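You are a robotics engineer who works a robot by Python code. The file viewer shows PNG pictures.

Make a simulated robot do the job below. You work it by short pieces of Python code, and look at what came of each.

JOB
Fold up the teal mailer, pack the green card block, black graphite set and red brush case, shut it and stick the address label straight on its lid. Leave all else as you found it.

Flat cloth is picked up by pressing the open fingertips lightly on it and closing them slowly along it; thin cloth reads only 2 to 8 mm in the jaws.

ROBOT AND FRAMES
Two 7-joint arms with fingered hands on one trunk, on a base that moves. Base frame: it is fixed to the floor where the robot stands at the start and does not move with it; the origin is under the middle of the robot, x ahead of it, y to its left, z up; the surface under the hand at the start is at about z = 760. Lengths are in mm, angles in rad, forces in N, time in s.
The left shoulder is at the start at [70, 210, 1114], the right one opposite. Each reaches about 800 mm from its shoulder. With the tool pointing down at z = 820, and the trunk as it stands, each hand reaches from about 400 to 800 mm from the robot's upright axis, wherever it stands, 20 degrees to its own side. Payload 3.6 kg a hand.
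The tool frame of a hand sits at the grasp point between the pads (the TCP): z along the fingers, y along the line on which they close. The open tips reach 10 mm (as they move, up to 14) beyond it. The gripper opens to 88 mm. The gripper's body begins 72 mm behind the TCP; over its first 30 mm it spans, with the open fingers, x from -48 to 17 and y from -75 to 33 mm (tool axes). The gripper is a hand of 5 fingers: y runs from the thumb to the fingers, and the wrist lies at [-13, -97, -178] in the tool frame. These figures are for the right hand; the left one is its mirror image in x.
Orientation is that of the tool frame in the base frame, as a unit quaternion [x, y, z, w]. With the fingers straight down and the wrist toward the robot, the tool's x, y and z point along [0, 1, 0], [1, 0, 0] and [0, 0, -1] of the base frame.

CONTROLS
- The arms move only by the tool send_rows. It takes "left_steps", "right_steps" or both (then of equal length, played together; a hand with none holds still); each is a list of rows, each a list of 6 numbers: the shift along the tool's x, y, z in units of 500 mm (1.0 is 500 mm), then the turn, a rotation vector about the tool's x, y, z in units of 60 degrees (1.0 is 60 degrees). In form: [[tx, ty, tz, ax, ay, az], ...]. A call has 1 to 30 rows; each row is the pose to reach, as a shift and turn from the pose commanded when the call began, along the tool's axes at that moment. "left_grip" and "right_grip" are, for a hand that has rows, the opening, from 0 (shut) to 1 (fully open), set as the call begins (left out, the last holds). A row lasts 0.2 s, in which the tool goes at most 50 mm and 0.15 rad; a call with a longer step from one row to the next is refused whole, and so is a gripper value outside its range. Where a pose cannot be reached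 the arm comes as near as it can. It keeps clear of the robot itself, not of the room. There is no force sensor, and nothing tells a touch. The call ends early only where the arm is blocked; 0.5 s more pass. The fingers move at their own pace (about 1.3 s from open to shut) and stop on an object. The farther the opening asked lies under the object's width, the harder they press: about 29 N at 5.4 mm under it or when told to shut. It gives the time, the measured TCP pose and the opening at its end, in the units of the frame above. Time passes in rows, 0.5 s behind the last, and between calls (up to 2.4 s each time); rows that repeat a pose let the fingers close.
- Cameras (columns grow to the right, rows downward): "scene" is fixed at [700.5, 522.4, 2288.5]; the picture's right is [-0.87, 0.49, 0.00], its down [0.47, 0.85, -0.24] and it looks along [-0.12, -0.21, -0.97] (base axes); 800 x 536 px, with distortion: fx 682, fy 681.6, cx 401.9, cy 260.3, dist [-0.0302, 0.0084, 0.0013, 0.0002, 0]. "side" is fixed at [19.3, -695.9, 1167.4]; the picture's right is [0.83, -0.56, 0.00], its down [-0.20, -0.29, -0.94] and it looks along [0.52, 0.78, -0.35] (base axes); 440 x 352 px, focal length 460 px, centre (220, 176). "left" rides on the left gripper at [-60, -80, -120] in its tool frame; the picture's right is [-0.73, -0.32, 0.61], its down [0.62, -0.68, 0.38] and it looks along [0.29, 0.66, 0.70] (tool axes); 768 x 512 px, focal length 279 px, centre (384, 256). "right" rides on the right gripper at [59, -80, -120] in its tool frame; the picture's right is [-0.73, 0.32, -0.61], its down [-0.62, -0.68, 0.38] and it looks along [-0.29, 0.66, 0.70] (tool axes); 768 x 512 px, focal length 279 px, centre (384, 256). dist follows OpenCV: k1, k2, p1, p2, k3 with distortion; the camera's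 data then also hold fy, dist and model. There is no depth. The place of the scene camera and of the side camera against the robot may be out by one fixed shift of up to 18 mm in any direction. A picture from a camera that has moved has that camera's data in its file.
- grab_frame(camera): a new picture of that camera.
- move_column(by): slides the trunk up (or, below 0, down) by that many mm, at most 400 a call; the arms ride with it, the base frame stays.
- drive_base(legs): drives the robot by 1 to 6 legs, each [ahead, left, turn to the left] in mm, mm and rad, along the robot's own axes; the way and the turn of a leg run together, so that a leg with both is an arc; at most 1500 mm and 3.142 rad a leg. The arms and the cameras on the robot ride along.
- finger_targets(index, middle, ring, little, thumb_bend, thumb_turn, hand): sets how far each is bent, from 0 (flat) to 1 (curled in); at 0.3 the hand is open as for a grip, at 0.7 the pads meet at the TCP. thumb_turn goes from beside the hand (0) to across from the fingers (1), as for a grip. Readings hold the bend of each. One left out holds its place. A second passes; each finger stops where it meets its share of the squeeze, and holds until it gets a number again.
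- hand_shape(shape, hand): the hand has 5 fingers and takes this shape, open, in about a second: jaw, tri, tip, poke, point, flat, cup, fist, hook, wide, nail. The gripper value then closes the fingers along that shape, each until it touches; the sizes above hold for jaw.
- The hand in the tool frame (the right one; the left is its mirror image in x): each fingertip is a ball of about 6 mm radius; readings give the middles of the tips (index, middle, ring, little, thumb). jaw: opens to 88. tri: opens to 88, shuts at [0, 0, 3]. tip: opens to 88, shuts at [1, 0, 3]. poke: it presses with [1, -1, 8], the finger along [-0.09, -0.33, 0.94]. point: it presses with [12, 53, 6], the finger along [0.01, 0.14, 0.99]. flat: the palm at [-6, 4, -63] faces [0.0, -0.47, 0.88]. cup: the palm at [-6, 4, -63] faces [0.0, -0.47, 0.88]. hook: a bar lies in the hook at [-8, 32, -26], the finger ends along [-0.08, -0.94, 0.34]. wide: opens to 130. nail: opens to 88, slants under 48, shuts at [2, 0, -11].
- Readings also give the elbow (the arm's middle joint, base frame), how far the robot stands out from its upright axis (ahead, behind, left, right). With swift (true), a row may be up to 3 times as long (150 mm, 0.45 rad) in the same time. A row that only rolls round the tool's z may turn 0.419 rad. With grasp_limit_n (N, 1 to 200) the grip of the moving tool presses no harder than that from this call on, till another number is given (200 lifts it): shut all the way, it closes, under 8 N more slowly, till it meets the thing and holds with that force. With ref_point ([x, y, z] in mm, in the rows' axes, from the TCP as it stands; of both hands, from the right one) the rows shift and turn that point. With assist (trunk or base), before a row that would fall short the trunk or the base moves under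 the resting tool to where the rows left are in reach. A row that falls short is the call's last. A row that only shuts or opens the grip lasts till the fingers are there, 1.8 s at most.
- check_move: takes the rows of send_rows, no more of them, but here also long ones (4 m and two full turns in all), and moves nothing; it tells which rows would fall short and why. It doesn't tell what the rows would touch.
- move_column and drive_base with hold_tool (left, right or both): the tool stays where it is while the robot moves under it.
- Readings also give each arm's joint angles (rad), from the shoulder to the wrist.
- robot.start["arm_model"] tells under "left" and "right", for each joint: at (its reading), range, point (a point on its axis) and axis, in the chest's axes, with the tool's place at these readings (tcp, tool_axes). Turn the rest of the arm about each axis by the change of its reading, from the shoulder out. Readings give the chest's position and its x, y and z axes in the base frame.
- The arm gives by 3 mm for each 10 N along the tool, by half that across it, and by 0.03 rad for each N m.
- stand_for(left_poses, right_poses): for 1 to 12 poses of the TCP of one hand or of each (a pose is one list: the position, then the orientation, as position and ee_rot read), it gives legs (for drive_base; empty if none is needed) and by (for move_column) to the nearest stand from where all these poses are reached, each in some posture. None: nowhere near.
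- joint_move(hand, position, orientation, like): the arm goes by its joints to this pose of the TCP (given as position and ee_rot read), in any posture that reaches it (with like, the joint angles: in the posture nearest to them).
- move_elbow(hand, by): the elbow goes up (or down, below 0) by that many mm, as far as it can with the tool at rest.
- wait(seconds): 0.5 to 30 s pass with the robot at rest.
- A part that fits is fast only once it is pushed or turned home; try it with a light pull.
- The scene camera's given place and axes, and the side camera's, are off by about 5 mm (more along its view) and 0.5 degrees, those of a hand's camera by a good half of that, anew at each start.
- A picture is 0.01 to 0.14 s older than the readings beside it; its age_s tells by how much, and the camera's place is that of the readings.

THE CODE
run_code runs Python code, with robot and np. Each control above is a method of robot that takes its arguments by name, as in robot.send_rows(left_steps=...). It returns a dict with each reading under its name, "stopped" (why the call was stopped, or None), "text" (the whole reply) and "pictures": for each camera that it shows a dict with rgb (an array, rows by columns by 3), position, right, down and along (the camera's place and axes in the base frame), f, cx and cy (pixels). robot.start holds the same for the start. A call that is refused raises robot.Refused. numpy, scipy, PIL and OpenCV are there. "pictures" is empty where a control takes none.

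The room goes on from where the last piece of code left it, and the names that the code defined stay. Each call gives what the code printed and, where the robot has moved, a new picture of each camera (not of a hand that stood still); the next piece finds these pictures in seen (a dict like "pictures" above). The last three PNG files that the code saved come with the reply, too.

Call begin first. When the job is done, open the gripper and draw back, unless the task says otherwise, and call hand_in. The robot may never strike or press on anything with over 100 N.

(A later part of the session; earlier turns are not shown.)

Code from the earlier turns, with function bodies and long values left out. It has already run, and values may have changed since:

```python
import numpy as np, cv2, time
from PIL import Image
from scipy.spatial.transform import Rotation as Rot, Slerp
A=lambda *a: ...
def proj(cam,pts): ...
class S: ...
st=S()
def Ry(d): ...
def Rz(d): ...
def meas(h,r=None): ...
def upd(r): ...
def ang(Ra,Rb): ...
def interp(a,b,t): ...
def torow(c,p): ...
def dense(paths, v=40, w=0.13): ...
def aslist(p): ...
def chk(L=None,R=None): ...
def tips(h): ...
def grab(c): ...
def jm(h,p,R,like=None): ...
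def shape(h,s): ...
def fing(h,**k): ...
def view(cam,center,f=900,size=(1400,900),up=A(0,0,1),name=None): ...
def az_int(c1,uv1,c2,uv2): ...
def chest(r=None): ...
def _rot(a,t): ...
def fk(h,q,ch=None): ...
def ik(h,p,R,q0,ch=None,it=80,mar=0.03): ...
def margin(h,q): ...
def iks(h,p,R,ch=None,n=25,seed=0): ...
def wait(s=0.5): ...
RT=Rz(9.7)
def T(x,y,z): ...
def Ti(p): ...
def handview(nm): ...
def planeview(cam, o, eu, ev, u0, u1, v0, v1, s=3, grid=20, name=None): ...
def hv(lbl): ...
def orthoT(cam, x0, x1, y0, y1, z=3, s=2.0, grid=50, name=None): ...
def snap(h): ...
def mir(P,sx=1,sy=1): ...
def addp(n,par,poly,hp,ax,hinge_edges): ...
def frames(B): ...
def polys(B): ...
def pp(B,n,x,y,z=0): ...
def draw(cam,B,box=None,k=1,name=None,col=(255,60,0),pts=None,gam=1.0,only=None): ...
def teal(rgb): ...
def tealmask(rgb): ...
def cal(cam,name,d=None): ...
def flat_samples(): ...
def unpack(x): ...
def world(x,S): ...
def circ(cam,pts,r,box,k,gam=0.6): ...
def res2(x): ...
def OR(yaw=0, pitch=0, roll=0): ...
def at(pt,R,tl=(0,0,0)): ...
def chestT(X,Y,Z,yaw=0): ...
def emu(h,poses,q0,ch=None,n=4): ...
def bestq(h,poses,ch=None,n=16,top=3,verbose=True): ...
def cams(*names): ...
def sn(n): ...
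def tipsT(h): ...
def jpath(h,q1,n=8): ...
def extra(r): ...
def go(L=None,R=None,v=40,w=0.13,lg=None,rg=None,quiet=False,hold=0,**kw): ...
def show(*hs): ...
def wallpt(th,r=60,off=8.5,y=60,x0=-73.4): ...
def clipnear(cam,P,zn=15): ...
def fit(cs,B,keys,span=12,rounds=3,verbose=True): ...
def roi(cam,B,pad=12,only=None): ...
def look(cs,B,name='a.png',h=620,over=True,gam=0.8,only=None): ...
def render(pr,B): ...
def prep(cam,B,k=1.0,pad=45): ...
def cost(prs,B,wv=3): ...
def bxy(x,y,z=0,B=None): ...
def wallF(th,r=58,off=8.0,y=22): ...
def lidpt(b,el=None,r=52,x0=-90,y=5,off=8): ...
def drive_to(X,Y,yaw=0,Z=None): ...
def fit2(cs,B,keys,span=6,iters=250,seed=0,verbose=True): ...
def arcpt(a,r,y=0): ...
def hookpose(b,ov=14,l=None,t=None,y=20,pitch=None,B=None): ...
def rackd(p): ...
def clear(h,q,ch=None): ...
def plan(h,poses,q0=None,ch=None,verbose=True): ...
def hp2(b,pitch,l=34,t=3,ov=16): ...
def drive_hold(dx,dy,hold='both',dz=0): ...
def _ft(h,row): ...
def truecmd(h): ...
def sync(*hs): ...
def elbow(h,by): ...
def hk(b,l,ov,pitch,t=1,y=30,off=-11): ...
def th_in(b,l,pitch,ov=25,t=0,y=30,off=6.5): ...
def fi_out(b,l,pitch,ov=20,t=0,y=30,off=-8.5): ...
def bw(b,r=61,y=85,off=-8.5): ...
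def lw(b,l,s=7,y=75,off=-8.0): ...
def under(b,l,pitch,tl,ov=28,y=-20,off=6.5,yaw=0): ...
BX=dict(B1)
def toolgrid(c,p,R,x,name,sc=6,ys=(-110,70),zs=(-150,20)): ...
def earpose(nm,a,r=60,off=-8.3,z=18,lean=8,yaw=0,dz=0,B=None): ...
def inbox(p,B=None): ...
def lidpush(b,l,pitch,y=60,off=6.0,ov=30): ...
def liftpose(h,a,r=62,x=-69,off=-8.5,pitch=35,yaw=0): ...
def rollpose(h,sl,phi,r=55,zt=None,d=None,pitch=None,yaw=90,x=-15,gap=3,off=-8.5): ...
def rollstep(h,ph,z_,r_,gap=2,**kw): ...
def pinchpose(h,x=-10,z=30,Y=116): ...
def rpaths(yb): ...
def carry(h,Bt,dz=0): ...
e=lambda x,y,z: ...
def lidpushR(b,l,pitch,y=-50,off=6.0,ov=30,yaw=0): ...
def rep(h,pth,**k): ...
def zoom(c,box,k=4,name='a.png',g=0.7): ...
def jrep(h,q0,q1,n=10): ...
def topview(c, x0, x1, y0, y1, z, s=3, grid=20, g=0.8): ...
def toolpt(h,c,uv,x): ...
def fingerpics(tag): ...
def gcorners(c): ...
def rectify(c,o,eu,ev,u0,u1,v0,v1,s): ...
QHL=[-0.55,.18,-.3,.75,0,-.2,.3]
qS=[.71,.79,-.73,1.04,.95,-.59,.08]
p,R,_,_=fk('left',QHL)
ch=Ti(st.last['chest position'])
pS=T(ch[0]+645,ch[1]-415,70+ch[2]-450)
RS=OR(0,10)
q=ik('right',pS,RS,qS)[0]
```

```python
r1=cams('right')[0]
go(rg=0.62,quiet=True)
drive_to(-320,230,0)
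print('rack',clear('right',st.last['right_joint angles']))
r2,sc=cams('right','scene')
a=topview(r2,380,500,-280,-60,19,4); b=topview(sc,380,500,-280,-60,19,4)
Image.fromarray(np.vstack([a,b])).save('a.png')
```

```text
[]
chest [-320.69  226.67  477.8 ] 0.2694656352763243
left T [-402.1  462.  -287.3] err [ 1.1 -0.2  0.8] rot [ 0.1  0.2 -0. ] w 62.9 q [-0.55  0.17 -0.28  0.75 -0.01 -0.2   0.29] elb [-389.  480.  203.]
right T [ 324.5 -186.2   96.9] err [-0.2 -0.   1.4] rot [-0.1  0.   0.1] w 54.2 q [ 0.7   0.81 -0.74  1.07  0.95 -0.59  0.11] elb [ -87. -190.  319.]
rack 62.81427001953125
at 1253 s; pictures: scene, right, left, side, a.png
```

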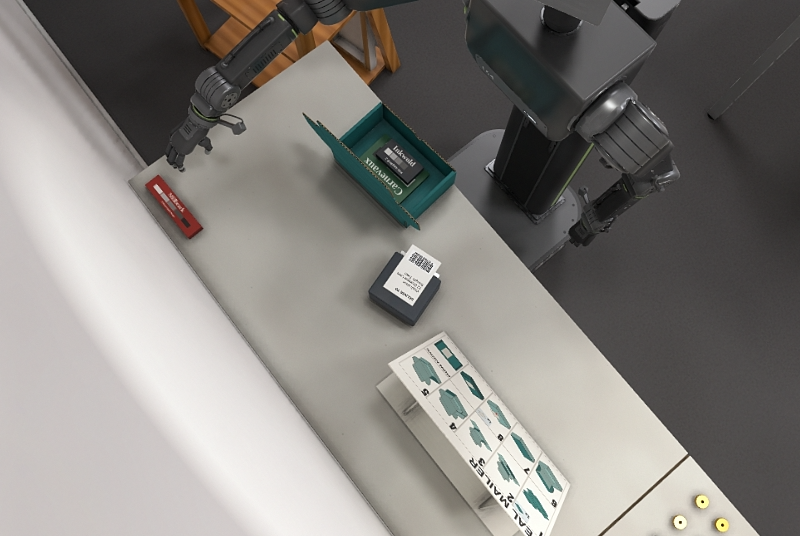

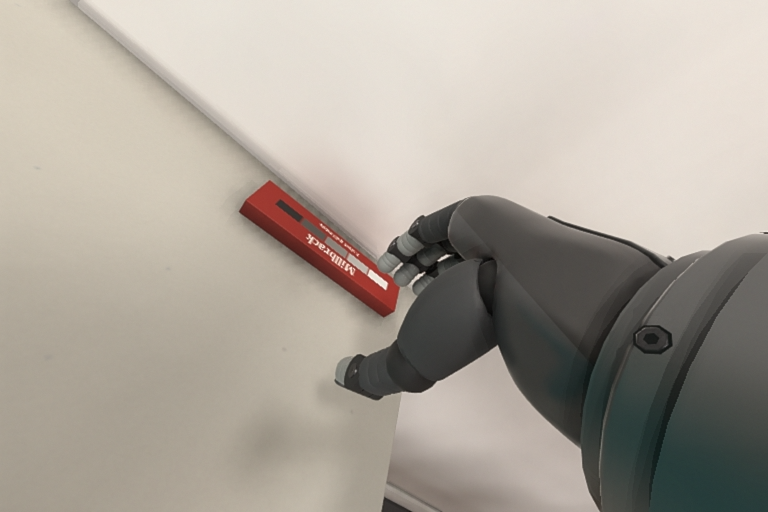

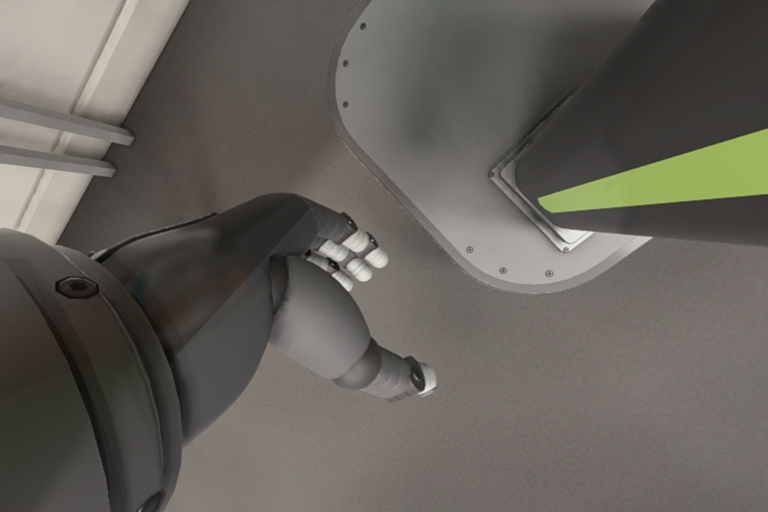

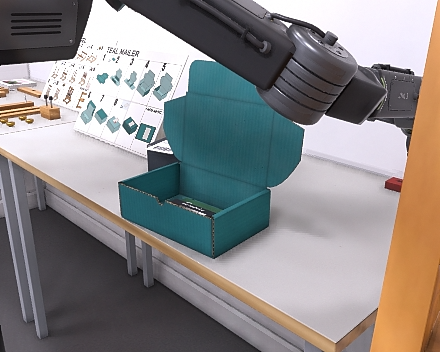

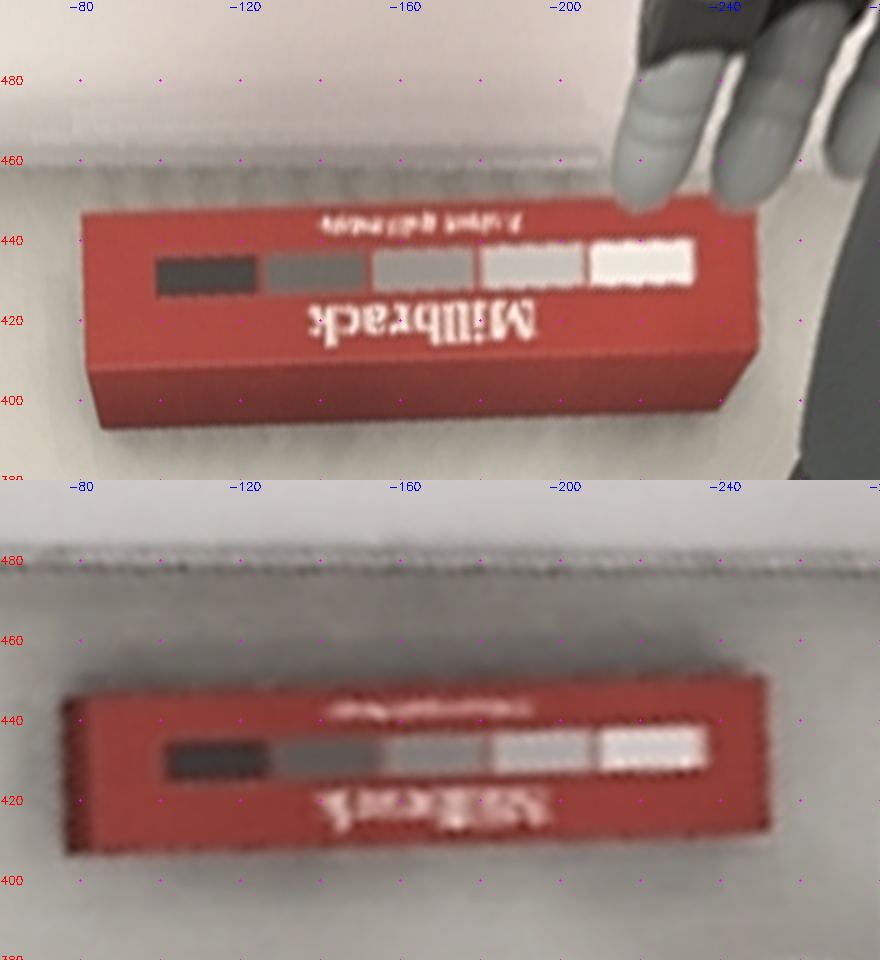

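```python
drive_to(-240,245,0,Z=455)
print('rack',clear('right',st.last['right_joint angles']))
Rr_=OR(1.7,6)
o=rep('right',[(T(428,-161,60),Rr_),(T(430,-161,13.5),Rr_)])
print(np.round(tipsT('right'),1)); print(st.last['right_fingertips'])
```

```text
[]
chest [-239.39  241.18  456.8 ] 0.15487407625015948
left T [-320.6  477.5 -309.4] err [ 1.6 -0.2  0.1] rot [ 0.1  0.2 -0. ] w 62.9 q [-0.55  0.17 -0.28  0.73 -0.01 -0.19  0.28] elb [-304.  498.  183.]
right T [ 404.3 -171.7   74.6] err [-1.4 -1.2  0.7] rot [0.  0.1 0.1] w 54.2 q [ 0.69  0.81 -0.74  1.07  0.95 -0.58  0.11] elb [  -4. -174.  300.]
rack 87.48485646617067
right err 0.0/0.0 margins [1.99 0.91 1.78 0.4  1.61 0.8  2.54] rack 138 end q [ 0.89  0.51 -0.74  0.43  1.26 -0.5  -0.46] elb [  59. -101.  298.]
  rack [137, 186]
  q5 [1.1, 1.3] q6 [-0.6, -0.5]
[[ 437.4 -166.4   77.3]
 [ 437.3 -180.9   78.5]
 [ 438.2 -194.6   80.9]
 [ 433.5 -206.5   88.7]
 [ 371.  -171.6   67.8]]
[[5.2, 33.1, 3.0], [-9.3, 33.2, 1.8], [-23.0, 34.5, -0.5], [-34.8, 31.2, -9.0], [0.1, -33.9, 1.0]]
at 1256 s; pictures: scene, right, left, side
```

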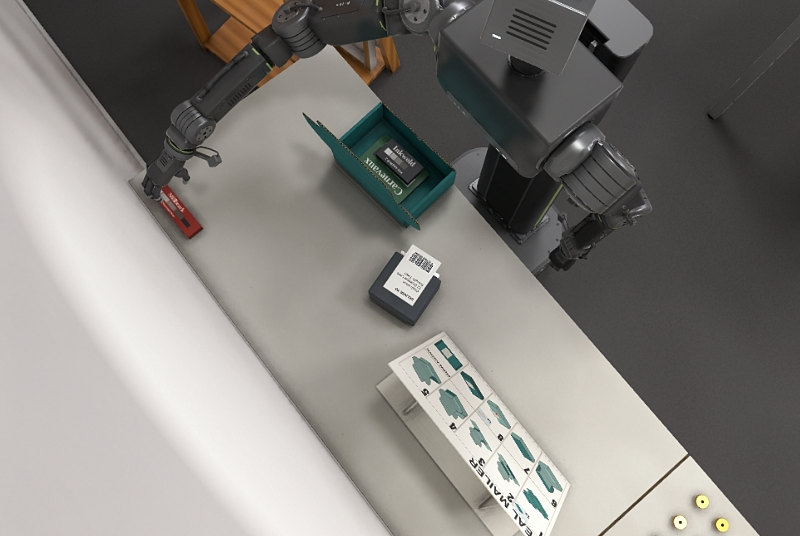

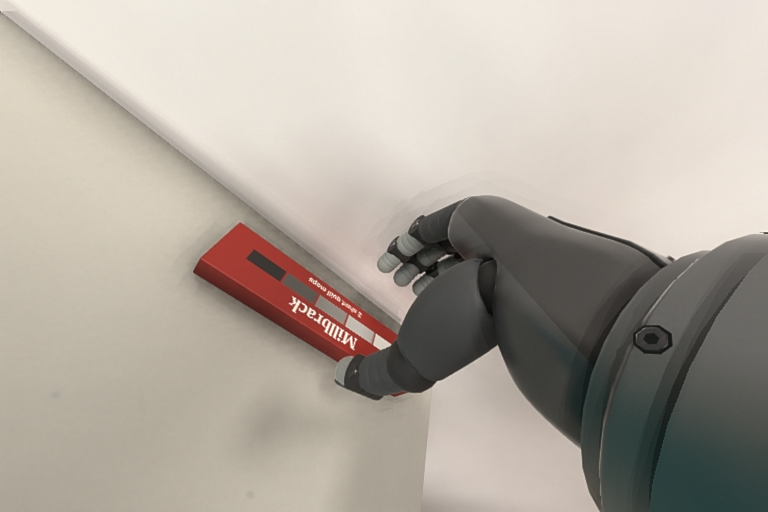

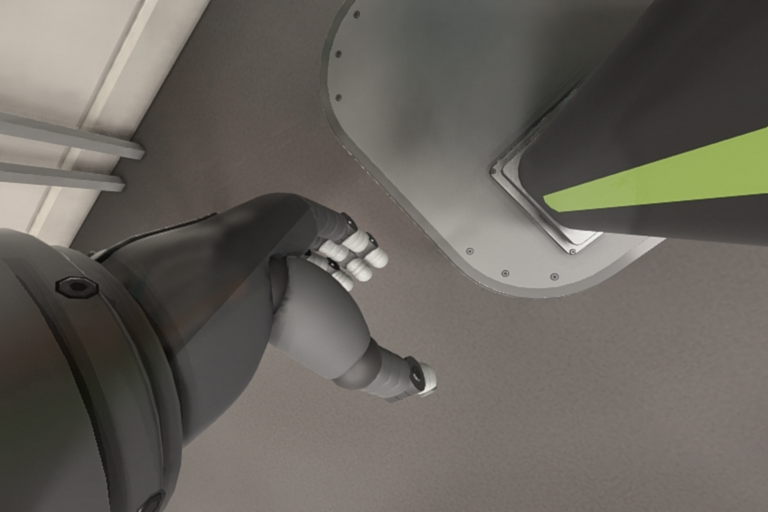

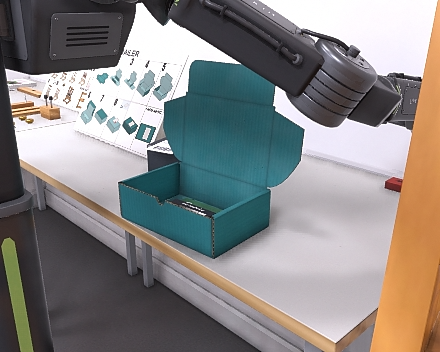

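```python
drive_to(-222,243,0,Z=428)
o=rep('right',[(T(428,-161,45),Rr_),(T(430,-161,13.5),Rr_)])
go(R=(T(429,-161,42),Rr_))
r2=cams('right')[0]
Image.fromarray(topview(r2,380,500,-280,-60,19,4)).save('a.png'); print(np.round(tipsT('right'),1))
```

```text
[]
chest [-221.5   240.76  428.9 ] 0.4986487533286539
left T [-304.2  476.4 -339. ] err [ 1.2 -0.3  0.1] rot [ 0.1  0.  -0. ] w 62.9 q [-0.54  0.17 -0.28  0.72 -0.   -0.18  0.28] elb [-287.  495.  150.]
right T [ 420.9 -172.5   45.2] err [-1.3 -1.1  0.9] rot [0.  0.1 0.1] w 54.2 q [ 0.69  0.81 -0.74  1.06  0.95 -0.58  0.1 ] elb [   9. -177.  270.]
right err 0.0/0.0 margins [1.92 1.09 1.79 0.81 1.82 0.75 2.93] rack 115 end q [ 0.77  0.69 -0.78  0.85  1.05 -0.58 -0.07] elb [  36. -149.  264.]
  rack [114, 133]
  q5 [1.0, 1.0] q6 [-0.7, -0.6]
right T [ 428.8 -161.    41.7] err [-0.2 -0.  -0.3] rot [-0.   0.4  0.1] w 54.2 q [ 0.77  0.76 -0.77  0.98  1.   -0.66  0.02] elb [  26. -163.  276.]
[[ 461.9 -154.8   42. ]
 [ 462.3 -169.3   43.2]
 [ 463.8 -183.    45.6]
 [ 460.  -194.9   53.7]
 [ 395.2 -162.    37.4]]
at 1260 s; pictures: scene, right, left, side, a.png
```

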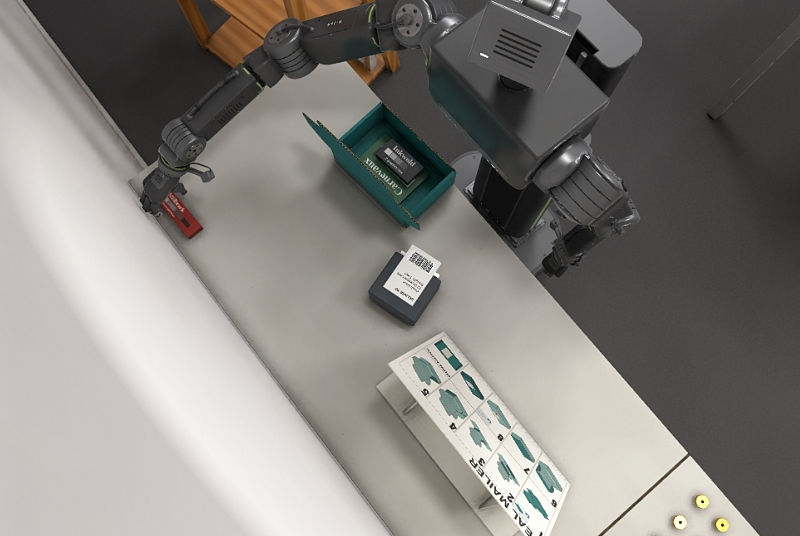

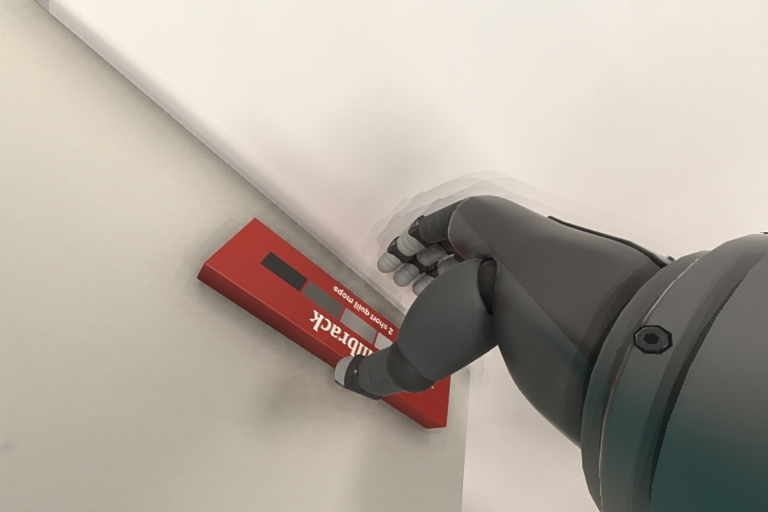

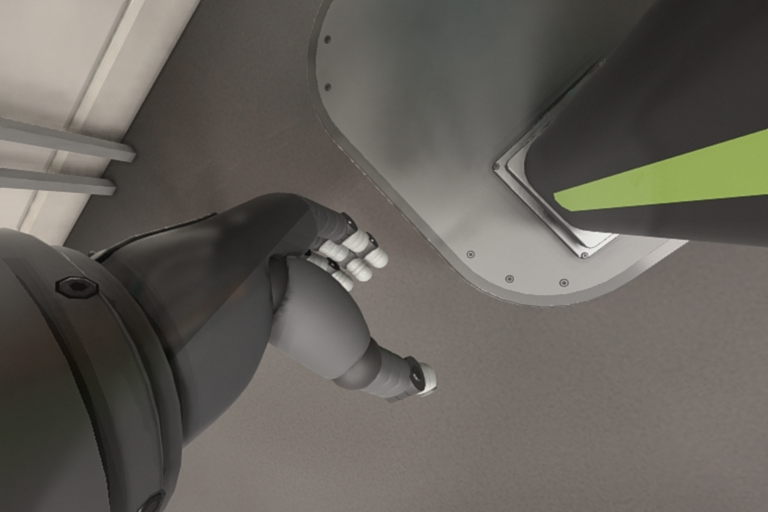

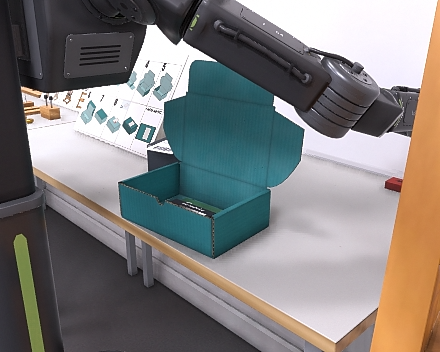

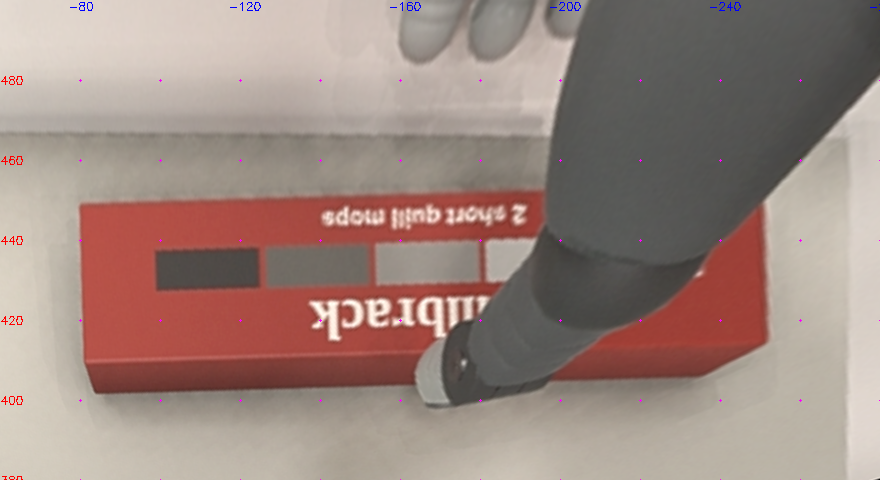

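```python
go(R=[(T(430,-159,25),Rr_),(T(430.5,-159,12.5),Rr_)],v=15)
print(np.round(tipsT('right'),1))
go(rg=0.0,grasp_limit_n=18); wait(0.8); show('right'); print(np.round(tipsT('right'),1))
go(R=[(T(430,-159,25),Rr_),(T(420,-162,55),Rr_)],v=12); print(np.round(tipsT('right'),1))
```

```text
right T [ 431.3 -158.2   16.1] err [0.8 0.8 3.6] rot [-0.   0.2  0.1] w 53.9 q [ 0.77  0.69 -0.77  0.86  1.03 -0.59 -0.07] elb [  34. -148.  262.]
[[ 464.4 -152.    16.5]
 [ 464.8 -166.5   17.7]
 [ 466.3 -180.2   20.1]
 [ 462.5 -192.1   28.2]
 [ 397.7 -159.2   11.7]]
right T [ 431.1 -158.3   16. ] err [0.6 0.7 3.5] rot [-0.   0.2  0.1] w 33.3 q [ 0.77  0.69 -0.77  0.86  1.03 -0.59 -0.07] elb [  34. -148.  262.]
right T [ 431.2 -158.1   16. ] err [0.7 0.9 3.5] rot [-0.   0.2  0.1] w 30.9 q [ 0.77  0.69 -0.77  0.86  1.03 -0.59 -0.07] elb [  36. -148.  263.]
[[ 453.5 -153.6   15.1]
 [ 453.8 -166.4   13.9]
 [ 453.7 -180.8   18.6]
 [ 461.7 -192.6   28.7]
 [ 407.7 -157.8   10.4]]
right T [ 419.4 -164.    54.9] err [-0.6 -2.  -0.1] rot [-0.   0.2 -0. ] w 30.2 q [ 0.74  0.81 -0.75  1.07  0.98 -0.69  0.07] elb [  20. -174.  277.]
[[ 441.  -157.9   53.1]
 [ 441.9 -172.3   52.8]
 [ 441.8 -186.8   57.5]
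 [ 448.1 -199.8   67.5]
 [ 395.7 -165.7   49.4]]
at 1265 s; pictures: scene, right, side
```

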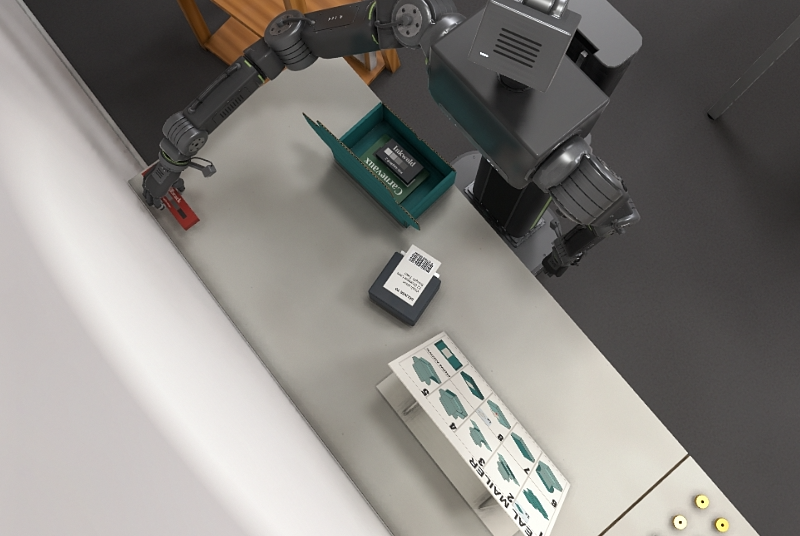

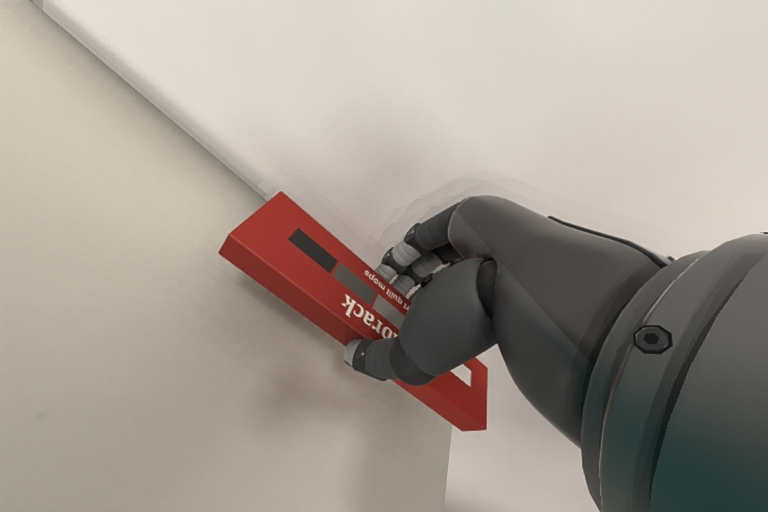

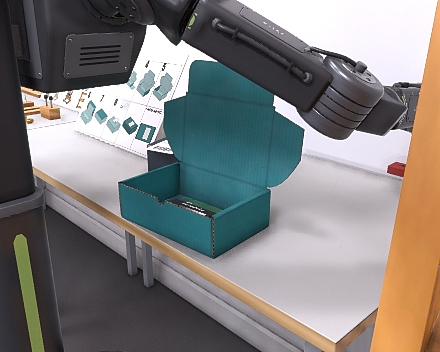

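```python
r3=cams('right')[0]
zoom(r3,(200,170,520,450),3,'a.png'); zoom(r2,(180,190,500,450),3,'b.png'); show('right')
```

```text
right T [ 419.4 -164.    54.9] err [-0.6 -2.  -0.1] rot [-0.   0.2 -0. ] w 30.2 q [ 0.74  0.81 -0.75  1.07  0.98 -0.69  0.07] elb [  20. -174.  277.]
at 1265 s; pictures: a.png, b.png
```

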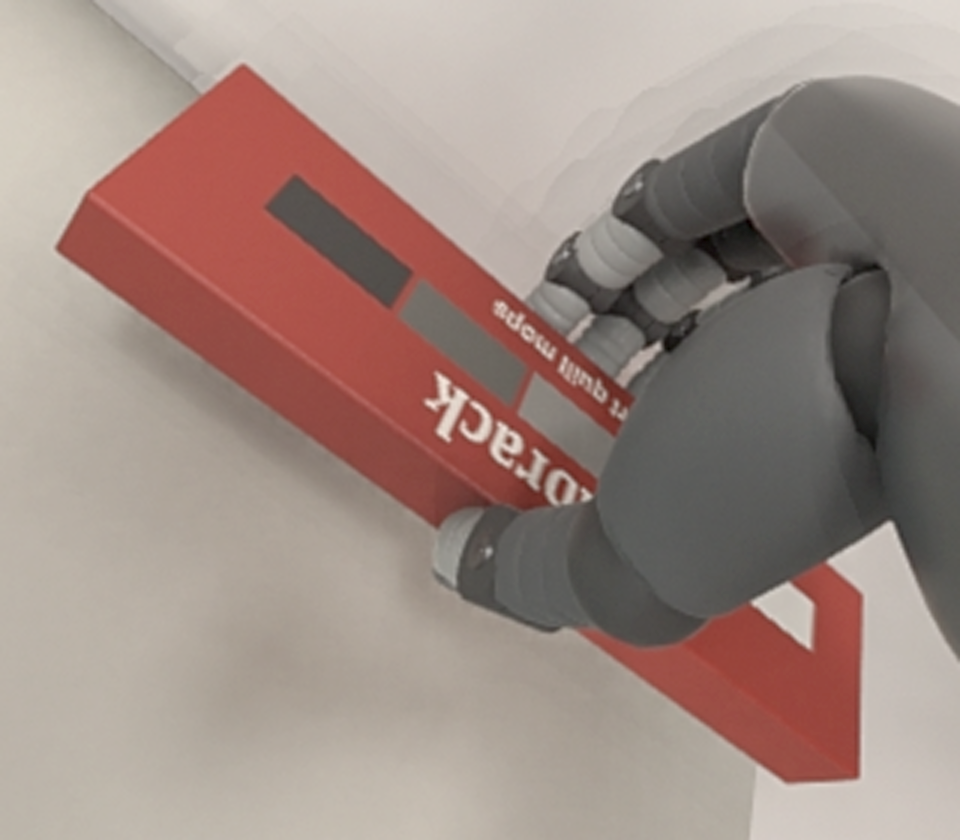

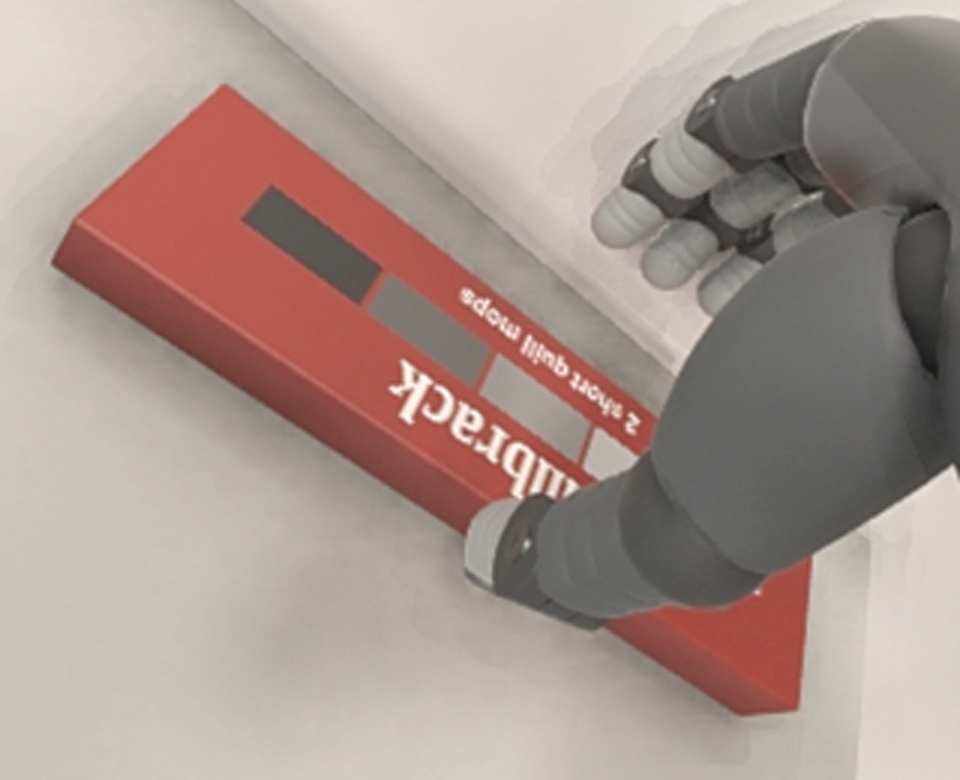

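```python
from scipy.optimize import least_squares
def cz_(box,k,pts): return np.array([[box[0]+(u+0.5)/k-0.5,box[1]+(v+0.5)/k-0.5] for u,v in pts])
# corners: (sx,sy,sz): sx +back, sy +left, sz top=1
u2=cz_((180,190),3,[(226,84),(77,217),(52,262),(798,709),(740,716)]); k2=[(1,1,1),(-1,1,1),(-1,1,0),(-1,-1,1),(-1,-1,0)]
def res(x):
    cx,cy,yaw,W,L,H=x
    P=np.array([T(*(A(cx,cy,0)+Rz(yaw)@A(a*W/2,b*L/2,c*H))) for a,b,c in k2]); return (proj(r2,P)-u2).ravel()
s=least_squares(res,[430,-165,2,39,168,20]); print(np.round(s.x,1),np.round(s.fun,1)); W_,L_,H_=s.x[3:]
u3=cz_((200,170),3,[(244,64),(90,192),(56,247),(859,778),(786,783),(863,597)]); k3=k2+[(1,-1,1)]
def res3(x):
    R=Rot.from_rotvec(np.radians(x[3:])).as_matrix()
    P=np.array([T(*(x[:3]+R@A(a*W_/2,b*L_/2,(c-.5)*H_))) for a,b,c in k3]); return (proj(r3,P)-u3).ravel()
s3=least_squares(res3,[420,-170,50,0,0,2]); print(np.round(s3.x,1),np.round(s3.fun,1))
p,R=meas('right'); RED_p=R.T@(T(*s3.x[:3])-p); RED_R=R.T@RT@Rot.from_rotvec(np.radians(s3.x[3:])).as_matrix(); print(RED_p)
```

```text
[ 432.9 -166.8    1.5   39.4  172.8   17.4] [-0.1 -0.1 -0.   0.1  0.2 -0.1  0.1  0.3 -0.1 -0.3]
[ 423.  -171.    48.9   -0.2   -0.5   -0.1] [ 0.3 -0.  -0.4 -0.3  0.3  0.4 -0.1  0.4  0.1  0.3 -0.2 -0.9]
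[-7.07  2.79  6.33]
at 1265 s; pictures: none, as the robot has not moved
```

```python
r=upd(robot.move_column(by=60.0)); wait(); sync()
go(R=(T(405,-190,125),Rr_),v=15)
print('rack',clear('right',st.last['right_joint angles']))
q=st.last['right_joint angles']
for X in (-220,-300,-400,-500,-600,-700): print(X,round(clear('right',q,chestT(X,250,489))))
```

```text
right T [ 404.2 -189.9  124.2] err [-0.8  0.1 -0.8] rot [0.1 0.1 0.1] w 30.2 q [ 0.71  0.89 -0.73  1.12  1.06 -0.69  0.03] elb [   1. -193.  345.]
rack 74.15462133930023
-220 82
-300 68
-400 73
-500 73
-600 68
-700 82
at 1268 s; pictures: scene, right, left, side
```

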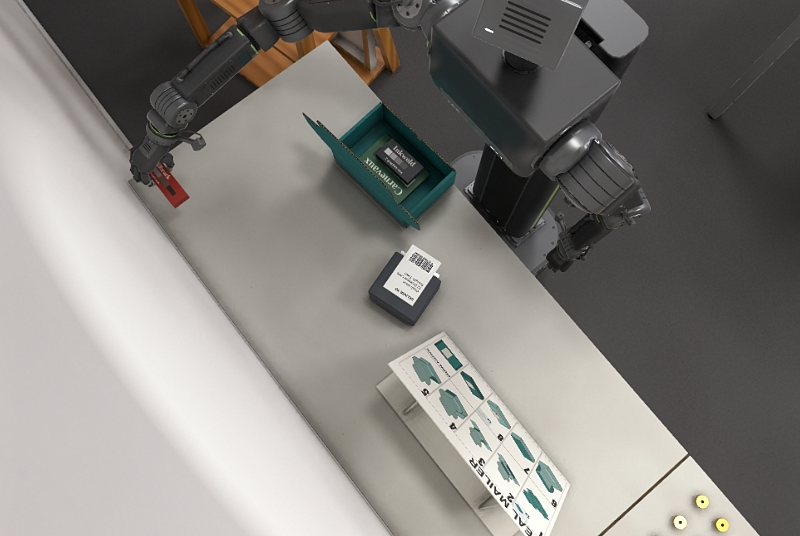

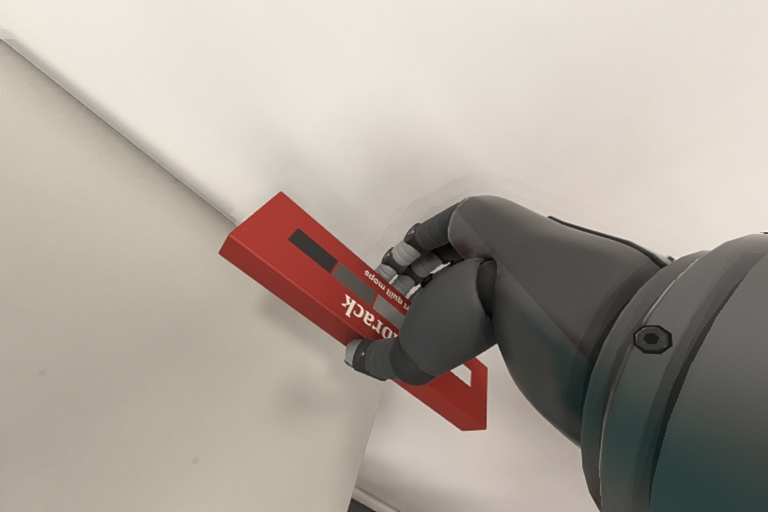

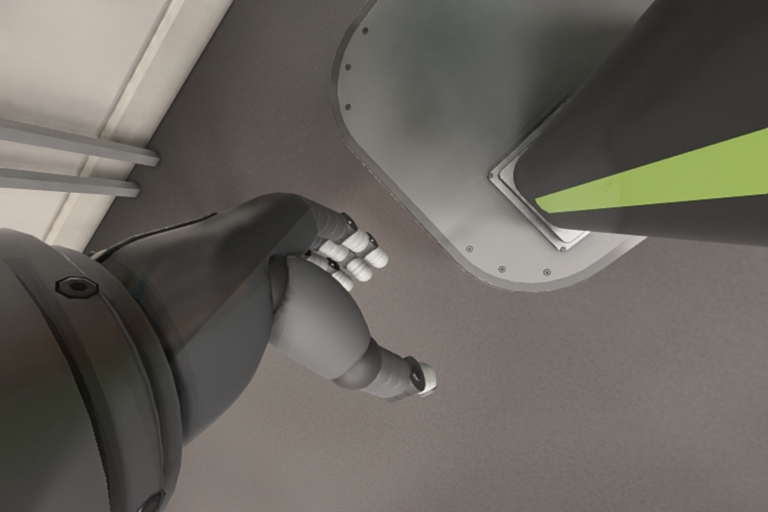

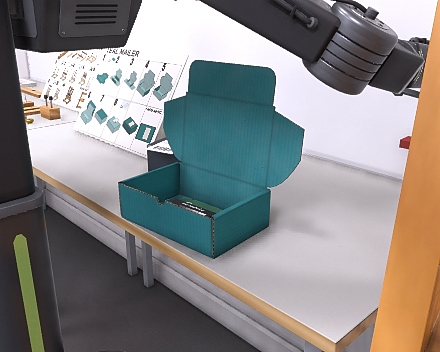

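```python
drive_to(-660,242,0)
Rp_=OR(5,12)
o=rep('right',[(T(-60,-100,135),OR(3,12)),(T(-60,95,135),Rp_)])
```

```text
[]
chest [-657.25  238.85  486.6 ] 0.8997192099202298
left T [-742.2  473.7 -278. ] err [2.  0.2 1.1] rot [0.  0.1 0. ] w 62.9 q [-0.55  0.17 -0.28  0.73 -0.01 -0.19  0.28] elb [-723.  492.  214.]
right T [ -24.6 -182.2  124.8] err [ 0.2  0.2 -0.1] rot [ 0.1  0.1 -0. ] w 30.2 q [ 0.71  0.89 -0.73  1.12  1.06 -0.7   0.03] elb [-427. -190.  344.]
right err 0.0/0.0 margins [1.67 0.96 1.76 0.83 2.01 0.37 2.22] rack 115 end q [ 0.58  0.56 -0.8   1.67  0.22 -1.05  0.78] elb [-418. -112.  270.]
  rack [114, 159, 184, 198, 216, 239]
  q5 [0.9, 0.6, 0.5, 0.4, 0.3, 0.2] q6 [-0.7, -0.7, -0.8, -0.9, -1.0, -1.0]
at 1271 s; pictures: scene, right, left, side
```

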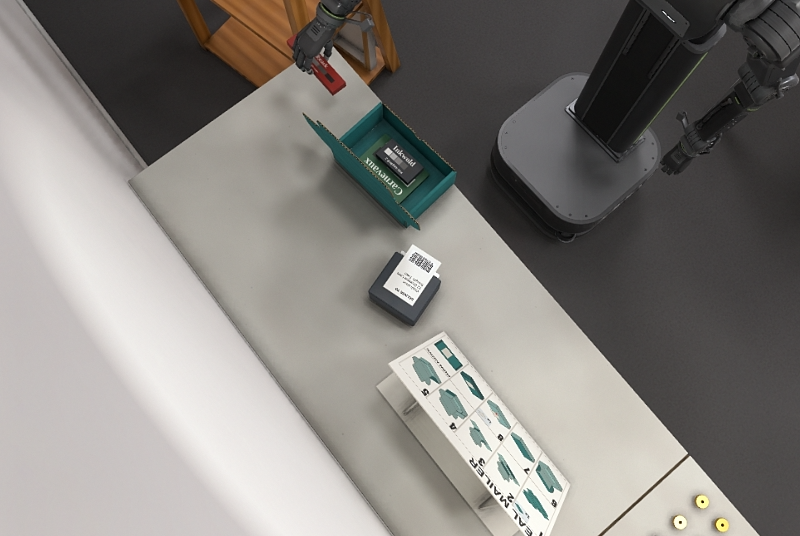

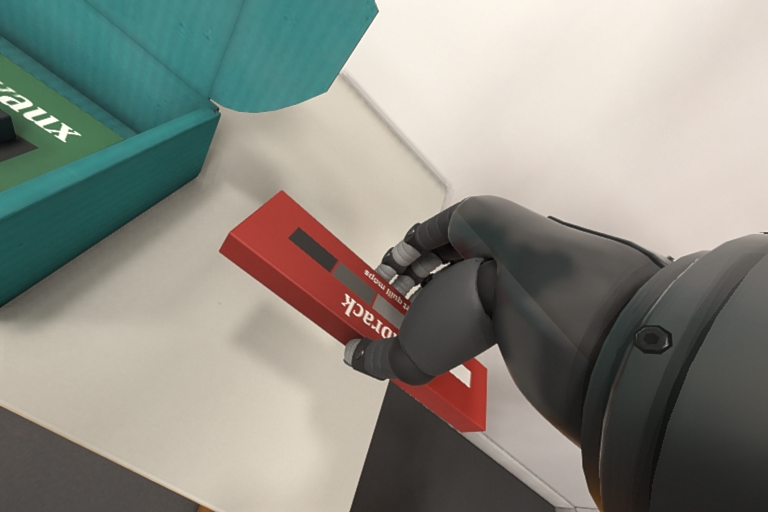

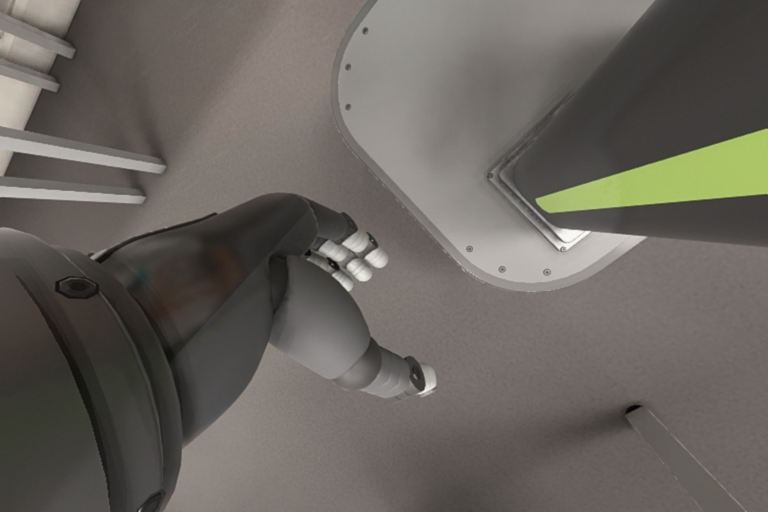

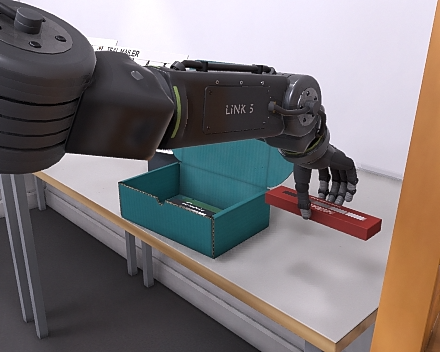

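```python
Rp_=OR(6.7,11)
def redpose(x,y,z,R=Rp_): return (T(*bxy(x,y,z))-R@RED_p,R)
go(R=[(T(-50,-100,135),OR(3,11)),redpose(-10,0,125)],v=20)
drive_hold(50,0,'right'); sync()
go(R=redpose(25,0,105),v=15)
rc,sc,sd=cams('right','scene','side')
B1=fit2([rc,sc,sd],BX,['x','y','th','b','l'],span=2,iters=200)
look([rc],B1,'a.png')
o=rep('right',[redpose(42,0,60),redpose(41,0,25)])
```

```text
right T [-37.1  93.4 128.7] err [ 0.1 -2.6 -2. ] rot [-0.3  0.  -0.1] w 30.2 q [ 0.62  0.52 -0.79  1.55  0.28 -0.99  0.68] elb [-403.  -99.  270.]
[]
chest [-608.  241.  487.] rack 219
left T [-693.   475.9 -279.2] err [51.2  2.3 -0.1] rot [-0.  -0.   0.1] w 62.9 q [-0.55  0.17 -0.28  0.74 -0.01 -0.19  0.28] elb [-677.  493.  213.]
right T [-37.4  91.8 129.1] err [-0.2 -4.2 -1.6] rot [-0.3  0.  -0.2] w 30.2 q [ 0.5   0.6  -0.77  1.78  0.22 -1.06  0.76] elb [-388. -121.  264.]
right T [ -3.1 100.  109.8] err [-0.8  1.  -0.9] rot [-0.3  0.  -0.2] w 30.2 q [ 0.56  0.51 -0.79  1.57  0.23 -0.97  0.71] elb [-368.  -96.  265.]
{'x': -23.3, 'y': 91.1, 'th': 5.0, 'b': 86.0, 'l': -1.9} 4929
right err 0.0/0.0 margins [1.71 0.8  1.75 1.16 2.67 0.6  2.29] rack 253 end q [ 0.56  0.39 -0.82  1.24  0.15 -0.71  0.71] elb [-364.  -64.  250.]
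  rack [252, 264]
  q5 [0.2, 0.2] q6 [-0.8, -0.7]
at 1279 s; pictures: scene, right, left, side, a.png
```

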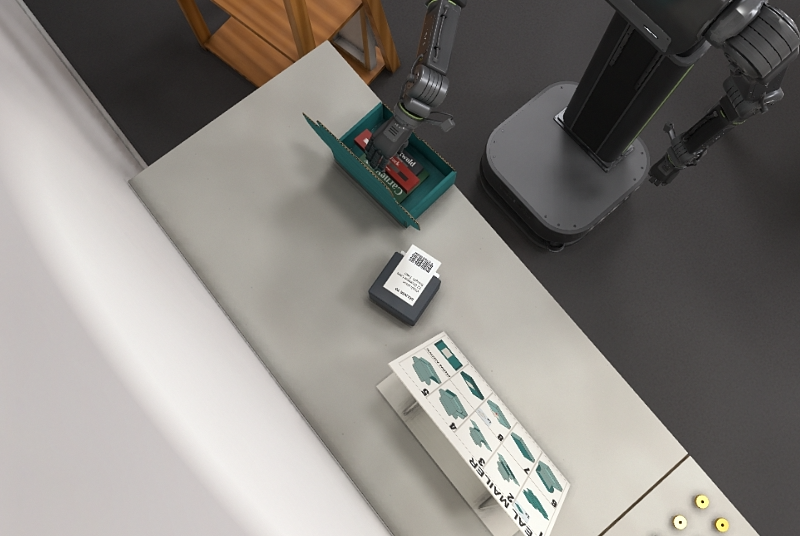

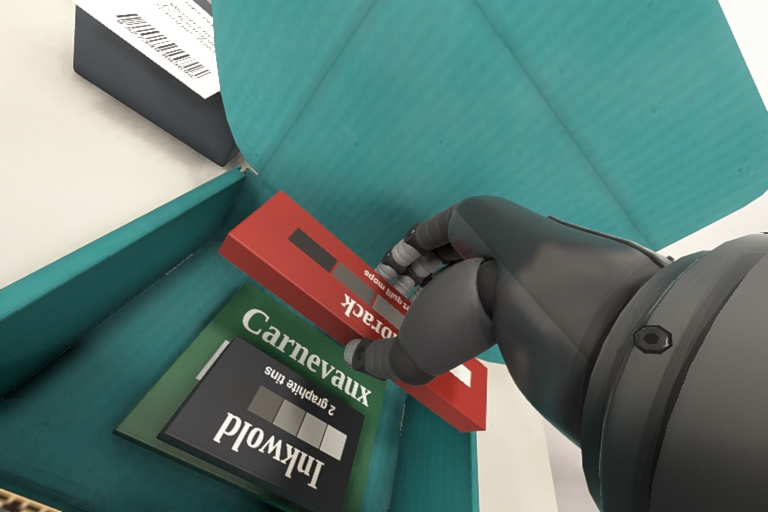

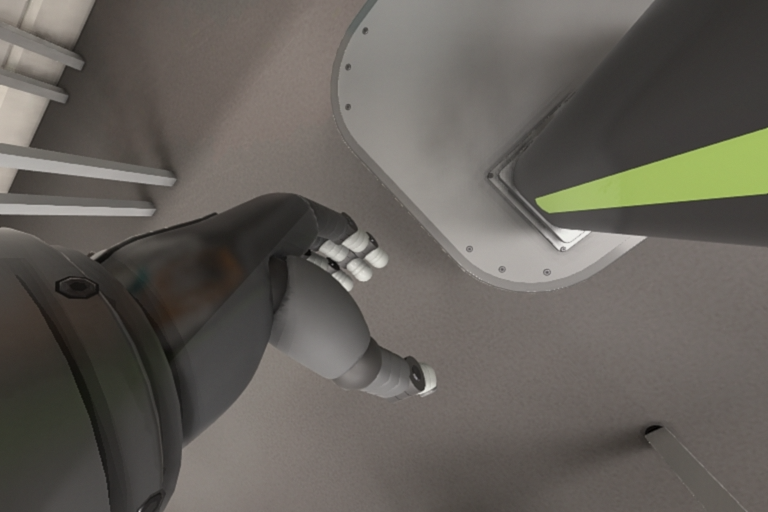

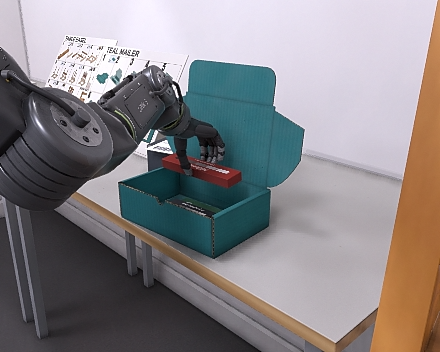

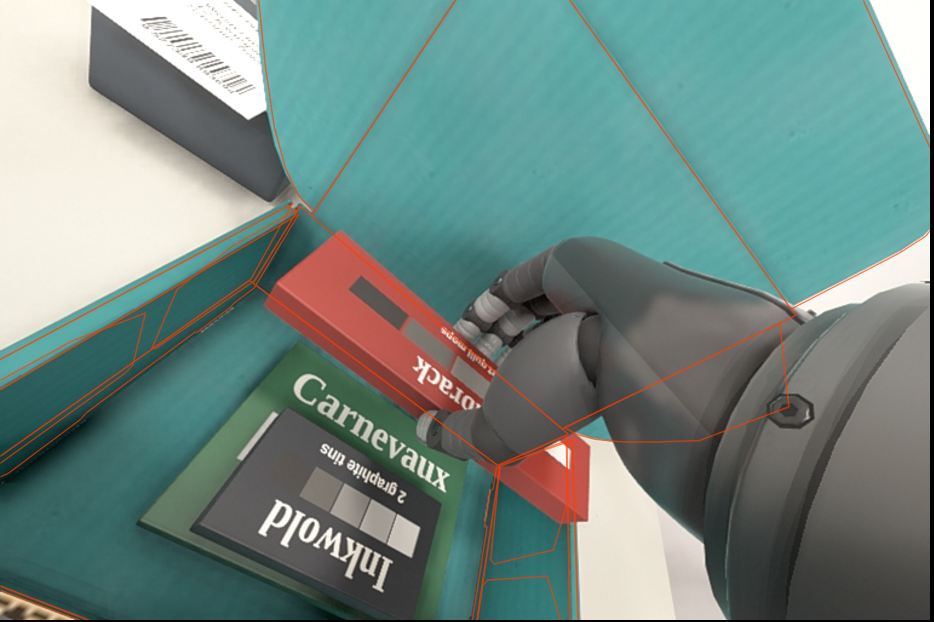

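```python
BX.update(B1)
go(R=[redpose(38,0,85),redpose(42.5,0,55),redpose(42.5,0,42)],v=12)
print([np.round(inbox(T(*t)),1) for t in tipsT('right')])
rc=cams('right')[0]; zoom(rc,(180,150,560,450),3,'a.png')
```

```text
right T [ 13.8 102.1  48.6] err [-0.5  0.8  0.9] rot [-0.2 -0.1 -0.2] w 30.2 q [ 0.56  0.41 -0.81  1.31  0.16 -0.77  0.7 ] elb [-363.  -67.  253.]
[array([59.6, 13.9, 48.8]), array([60.6, -0.6, 48.6]), array([ 60. , -15. ,  53.3]), array([ 63. , -27.4,  63.9]), array([14.6,  6.9, 41.5])]
at 1281 s; pictures: scene, right, side, a.png
```

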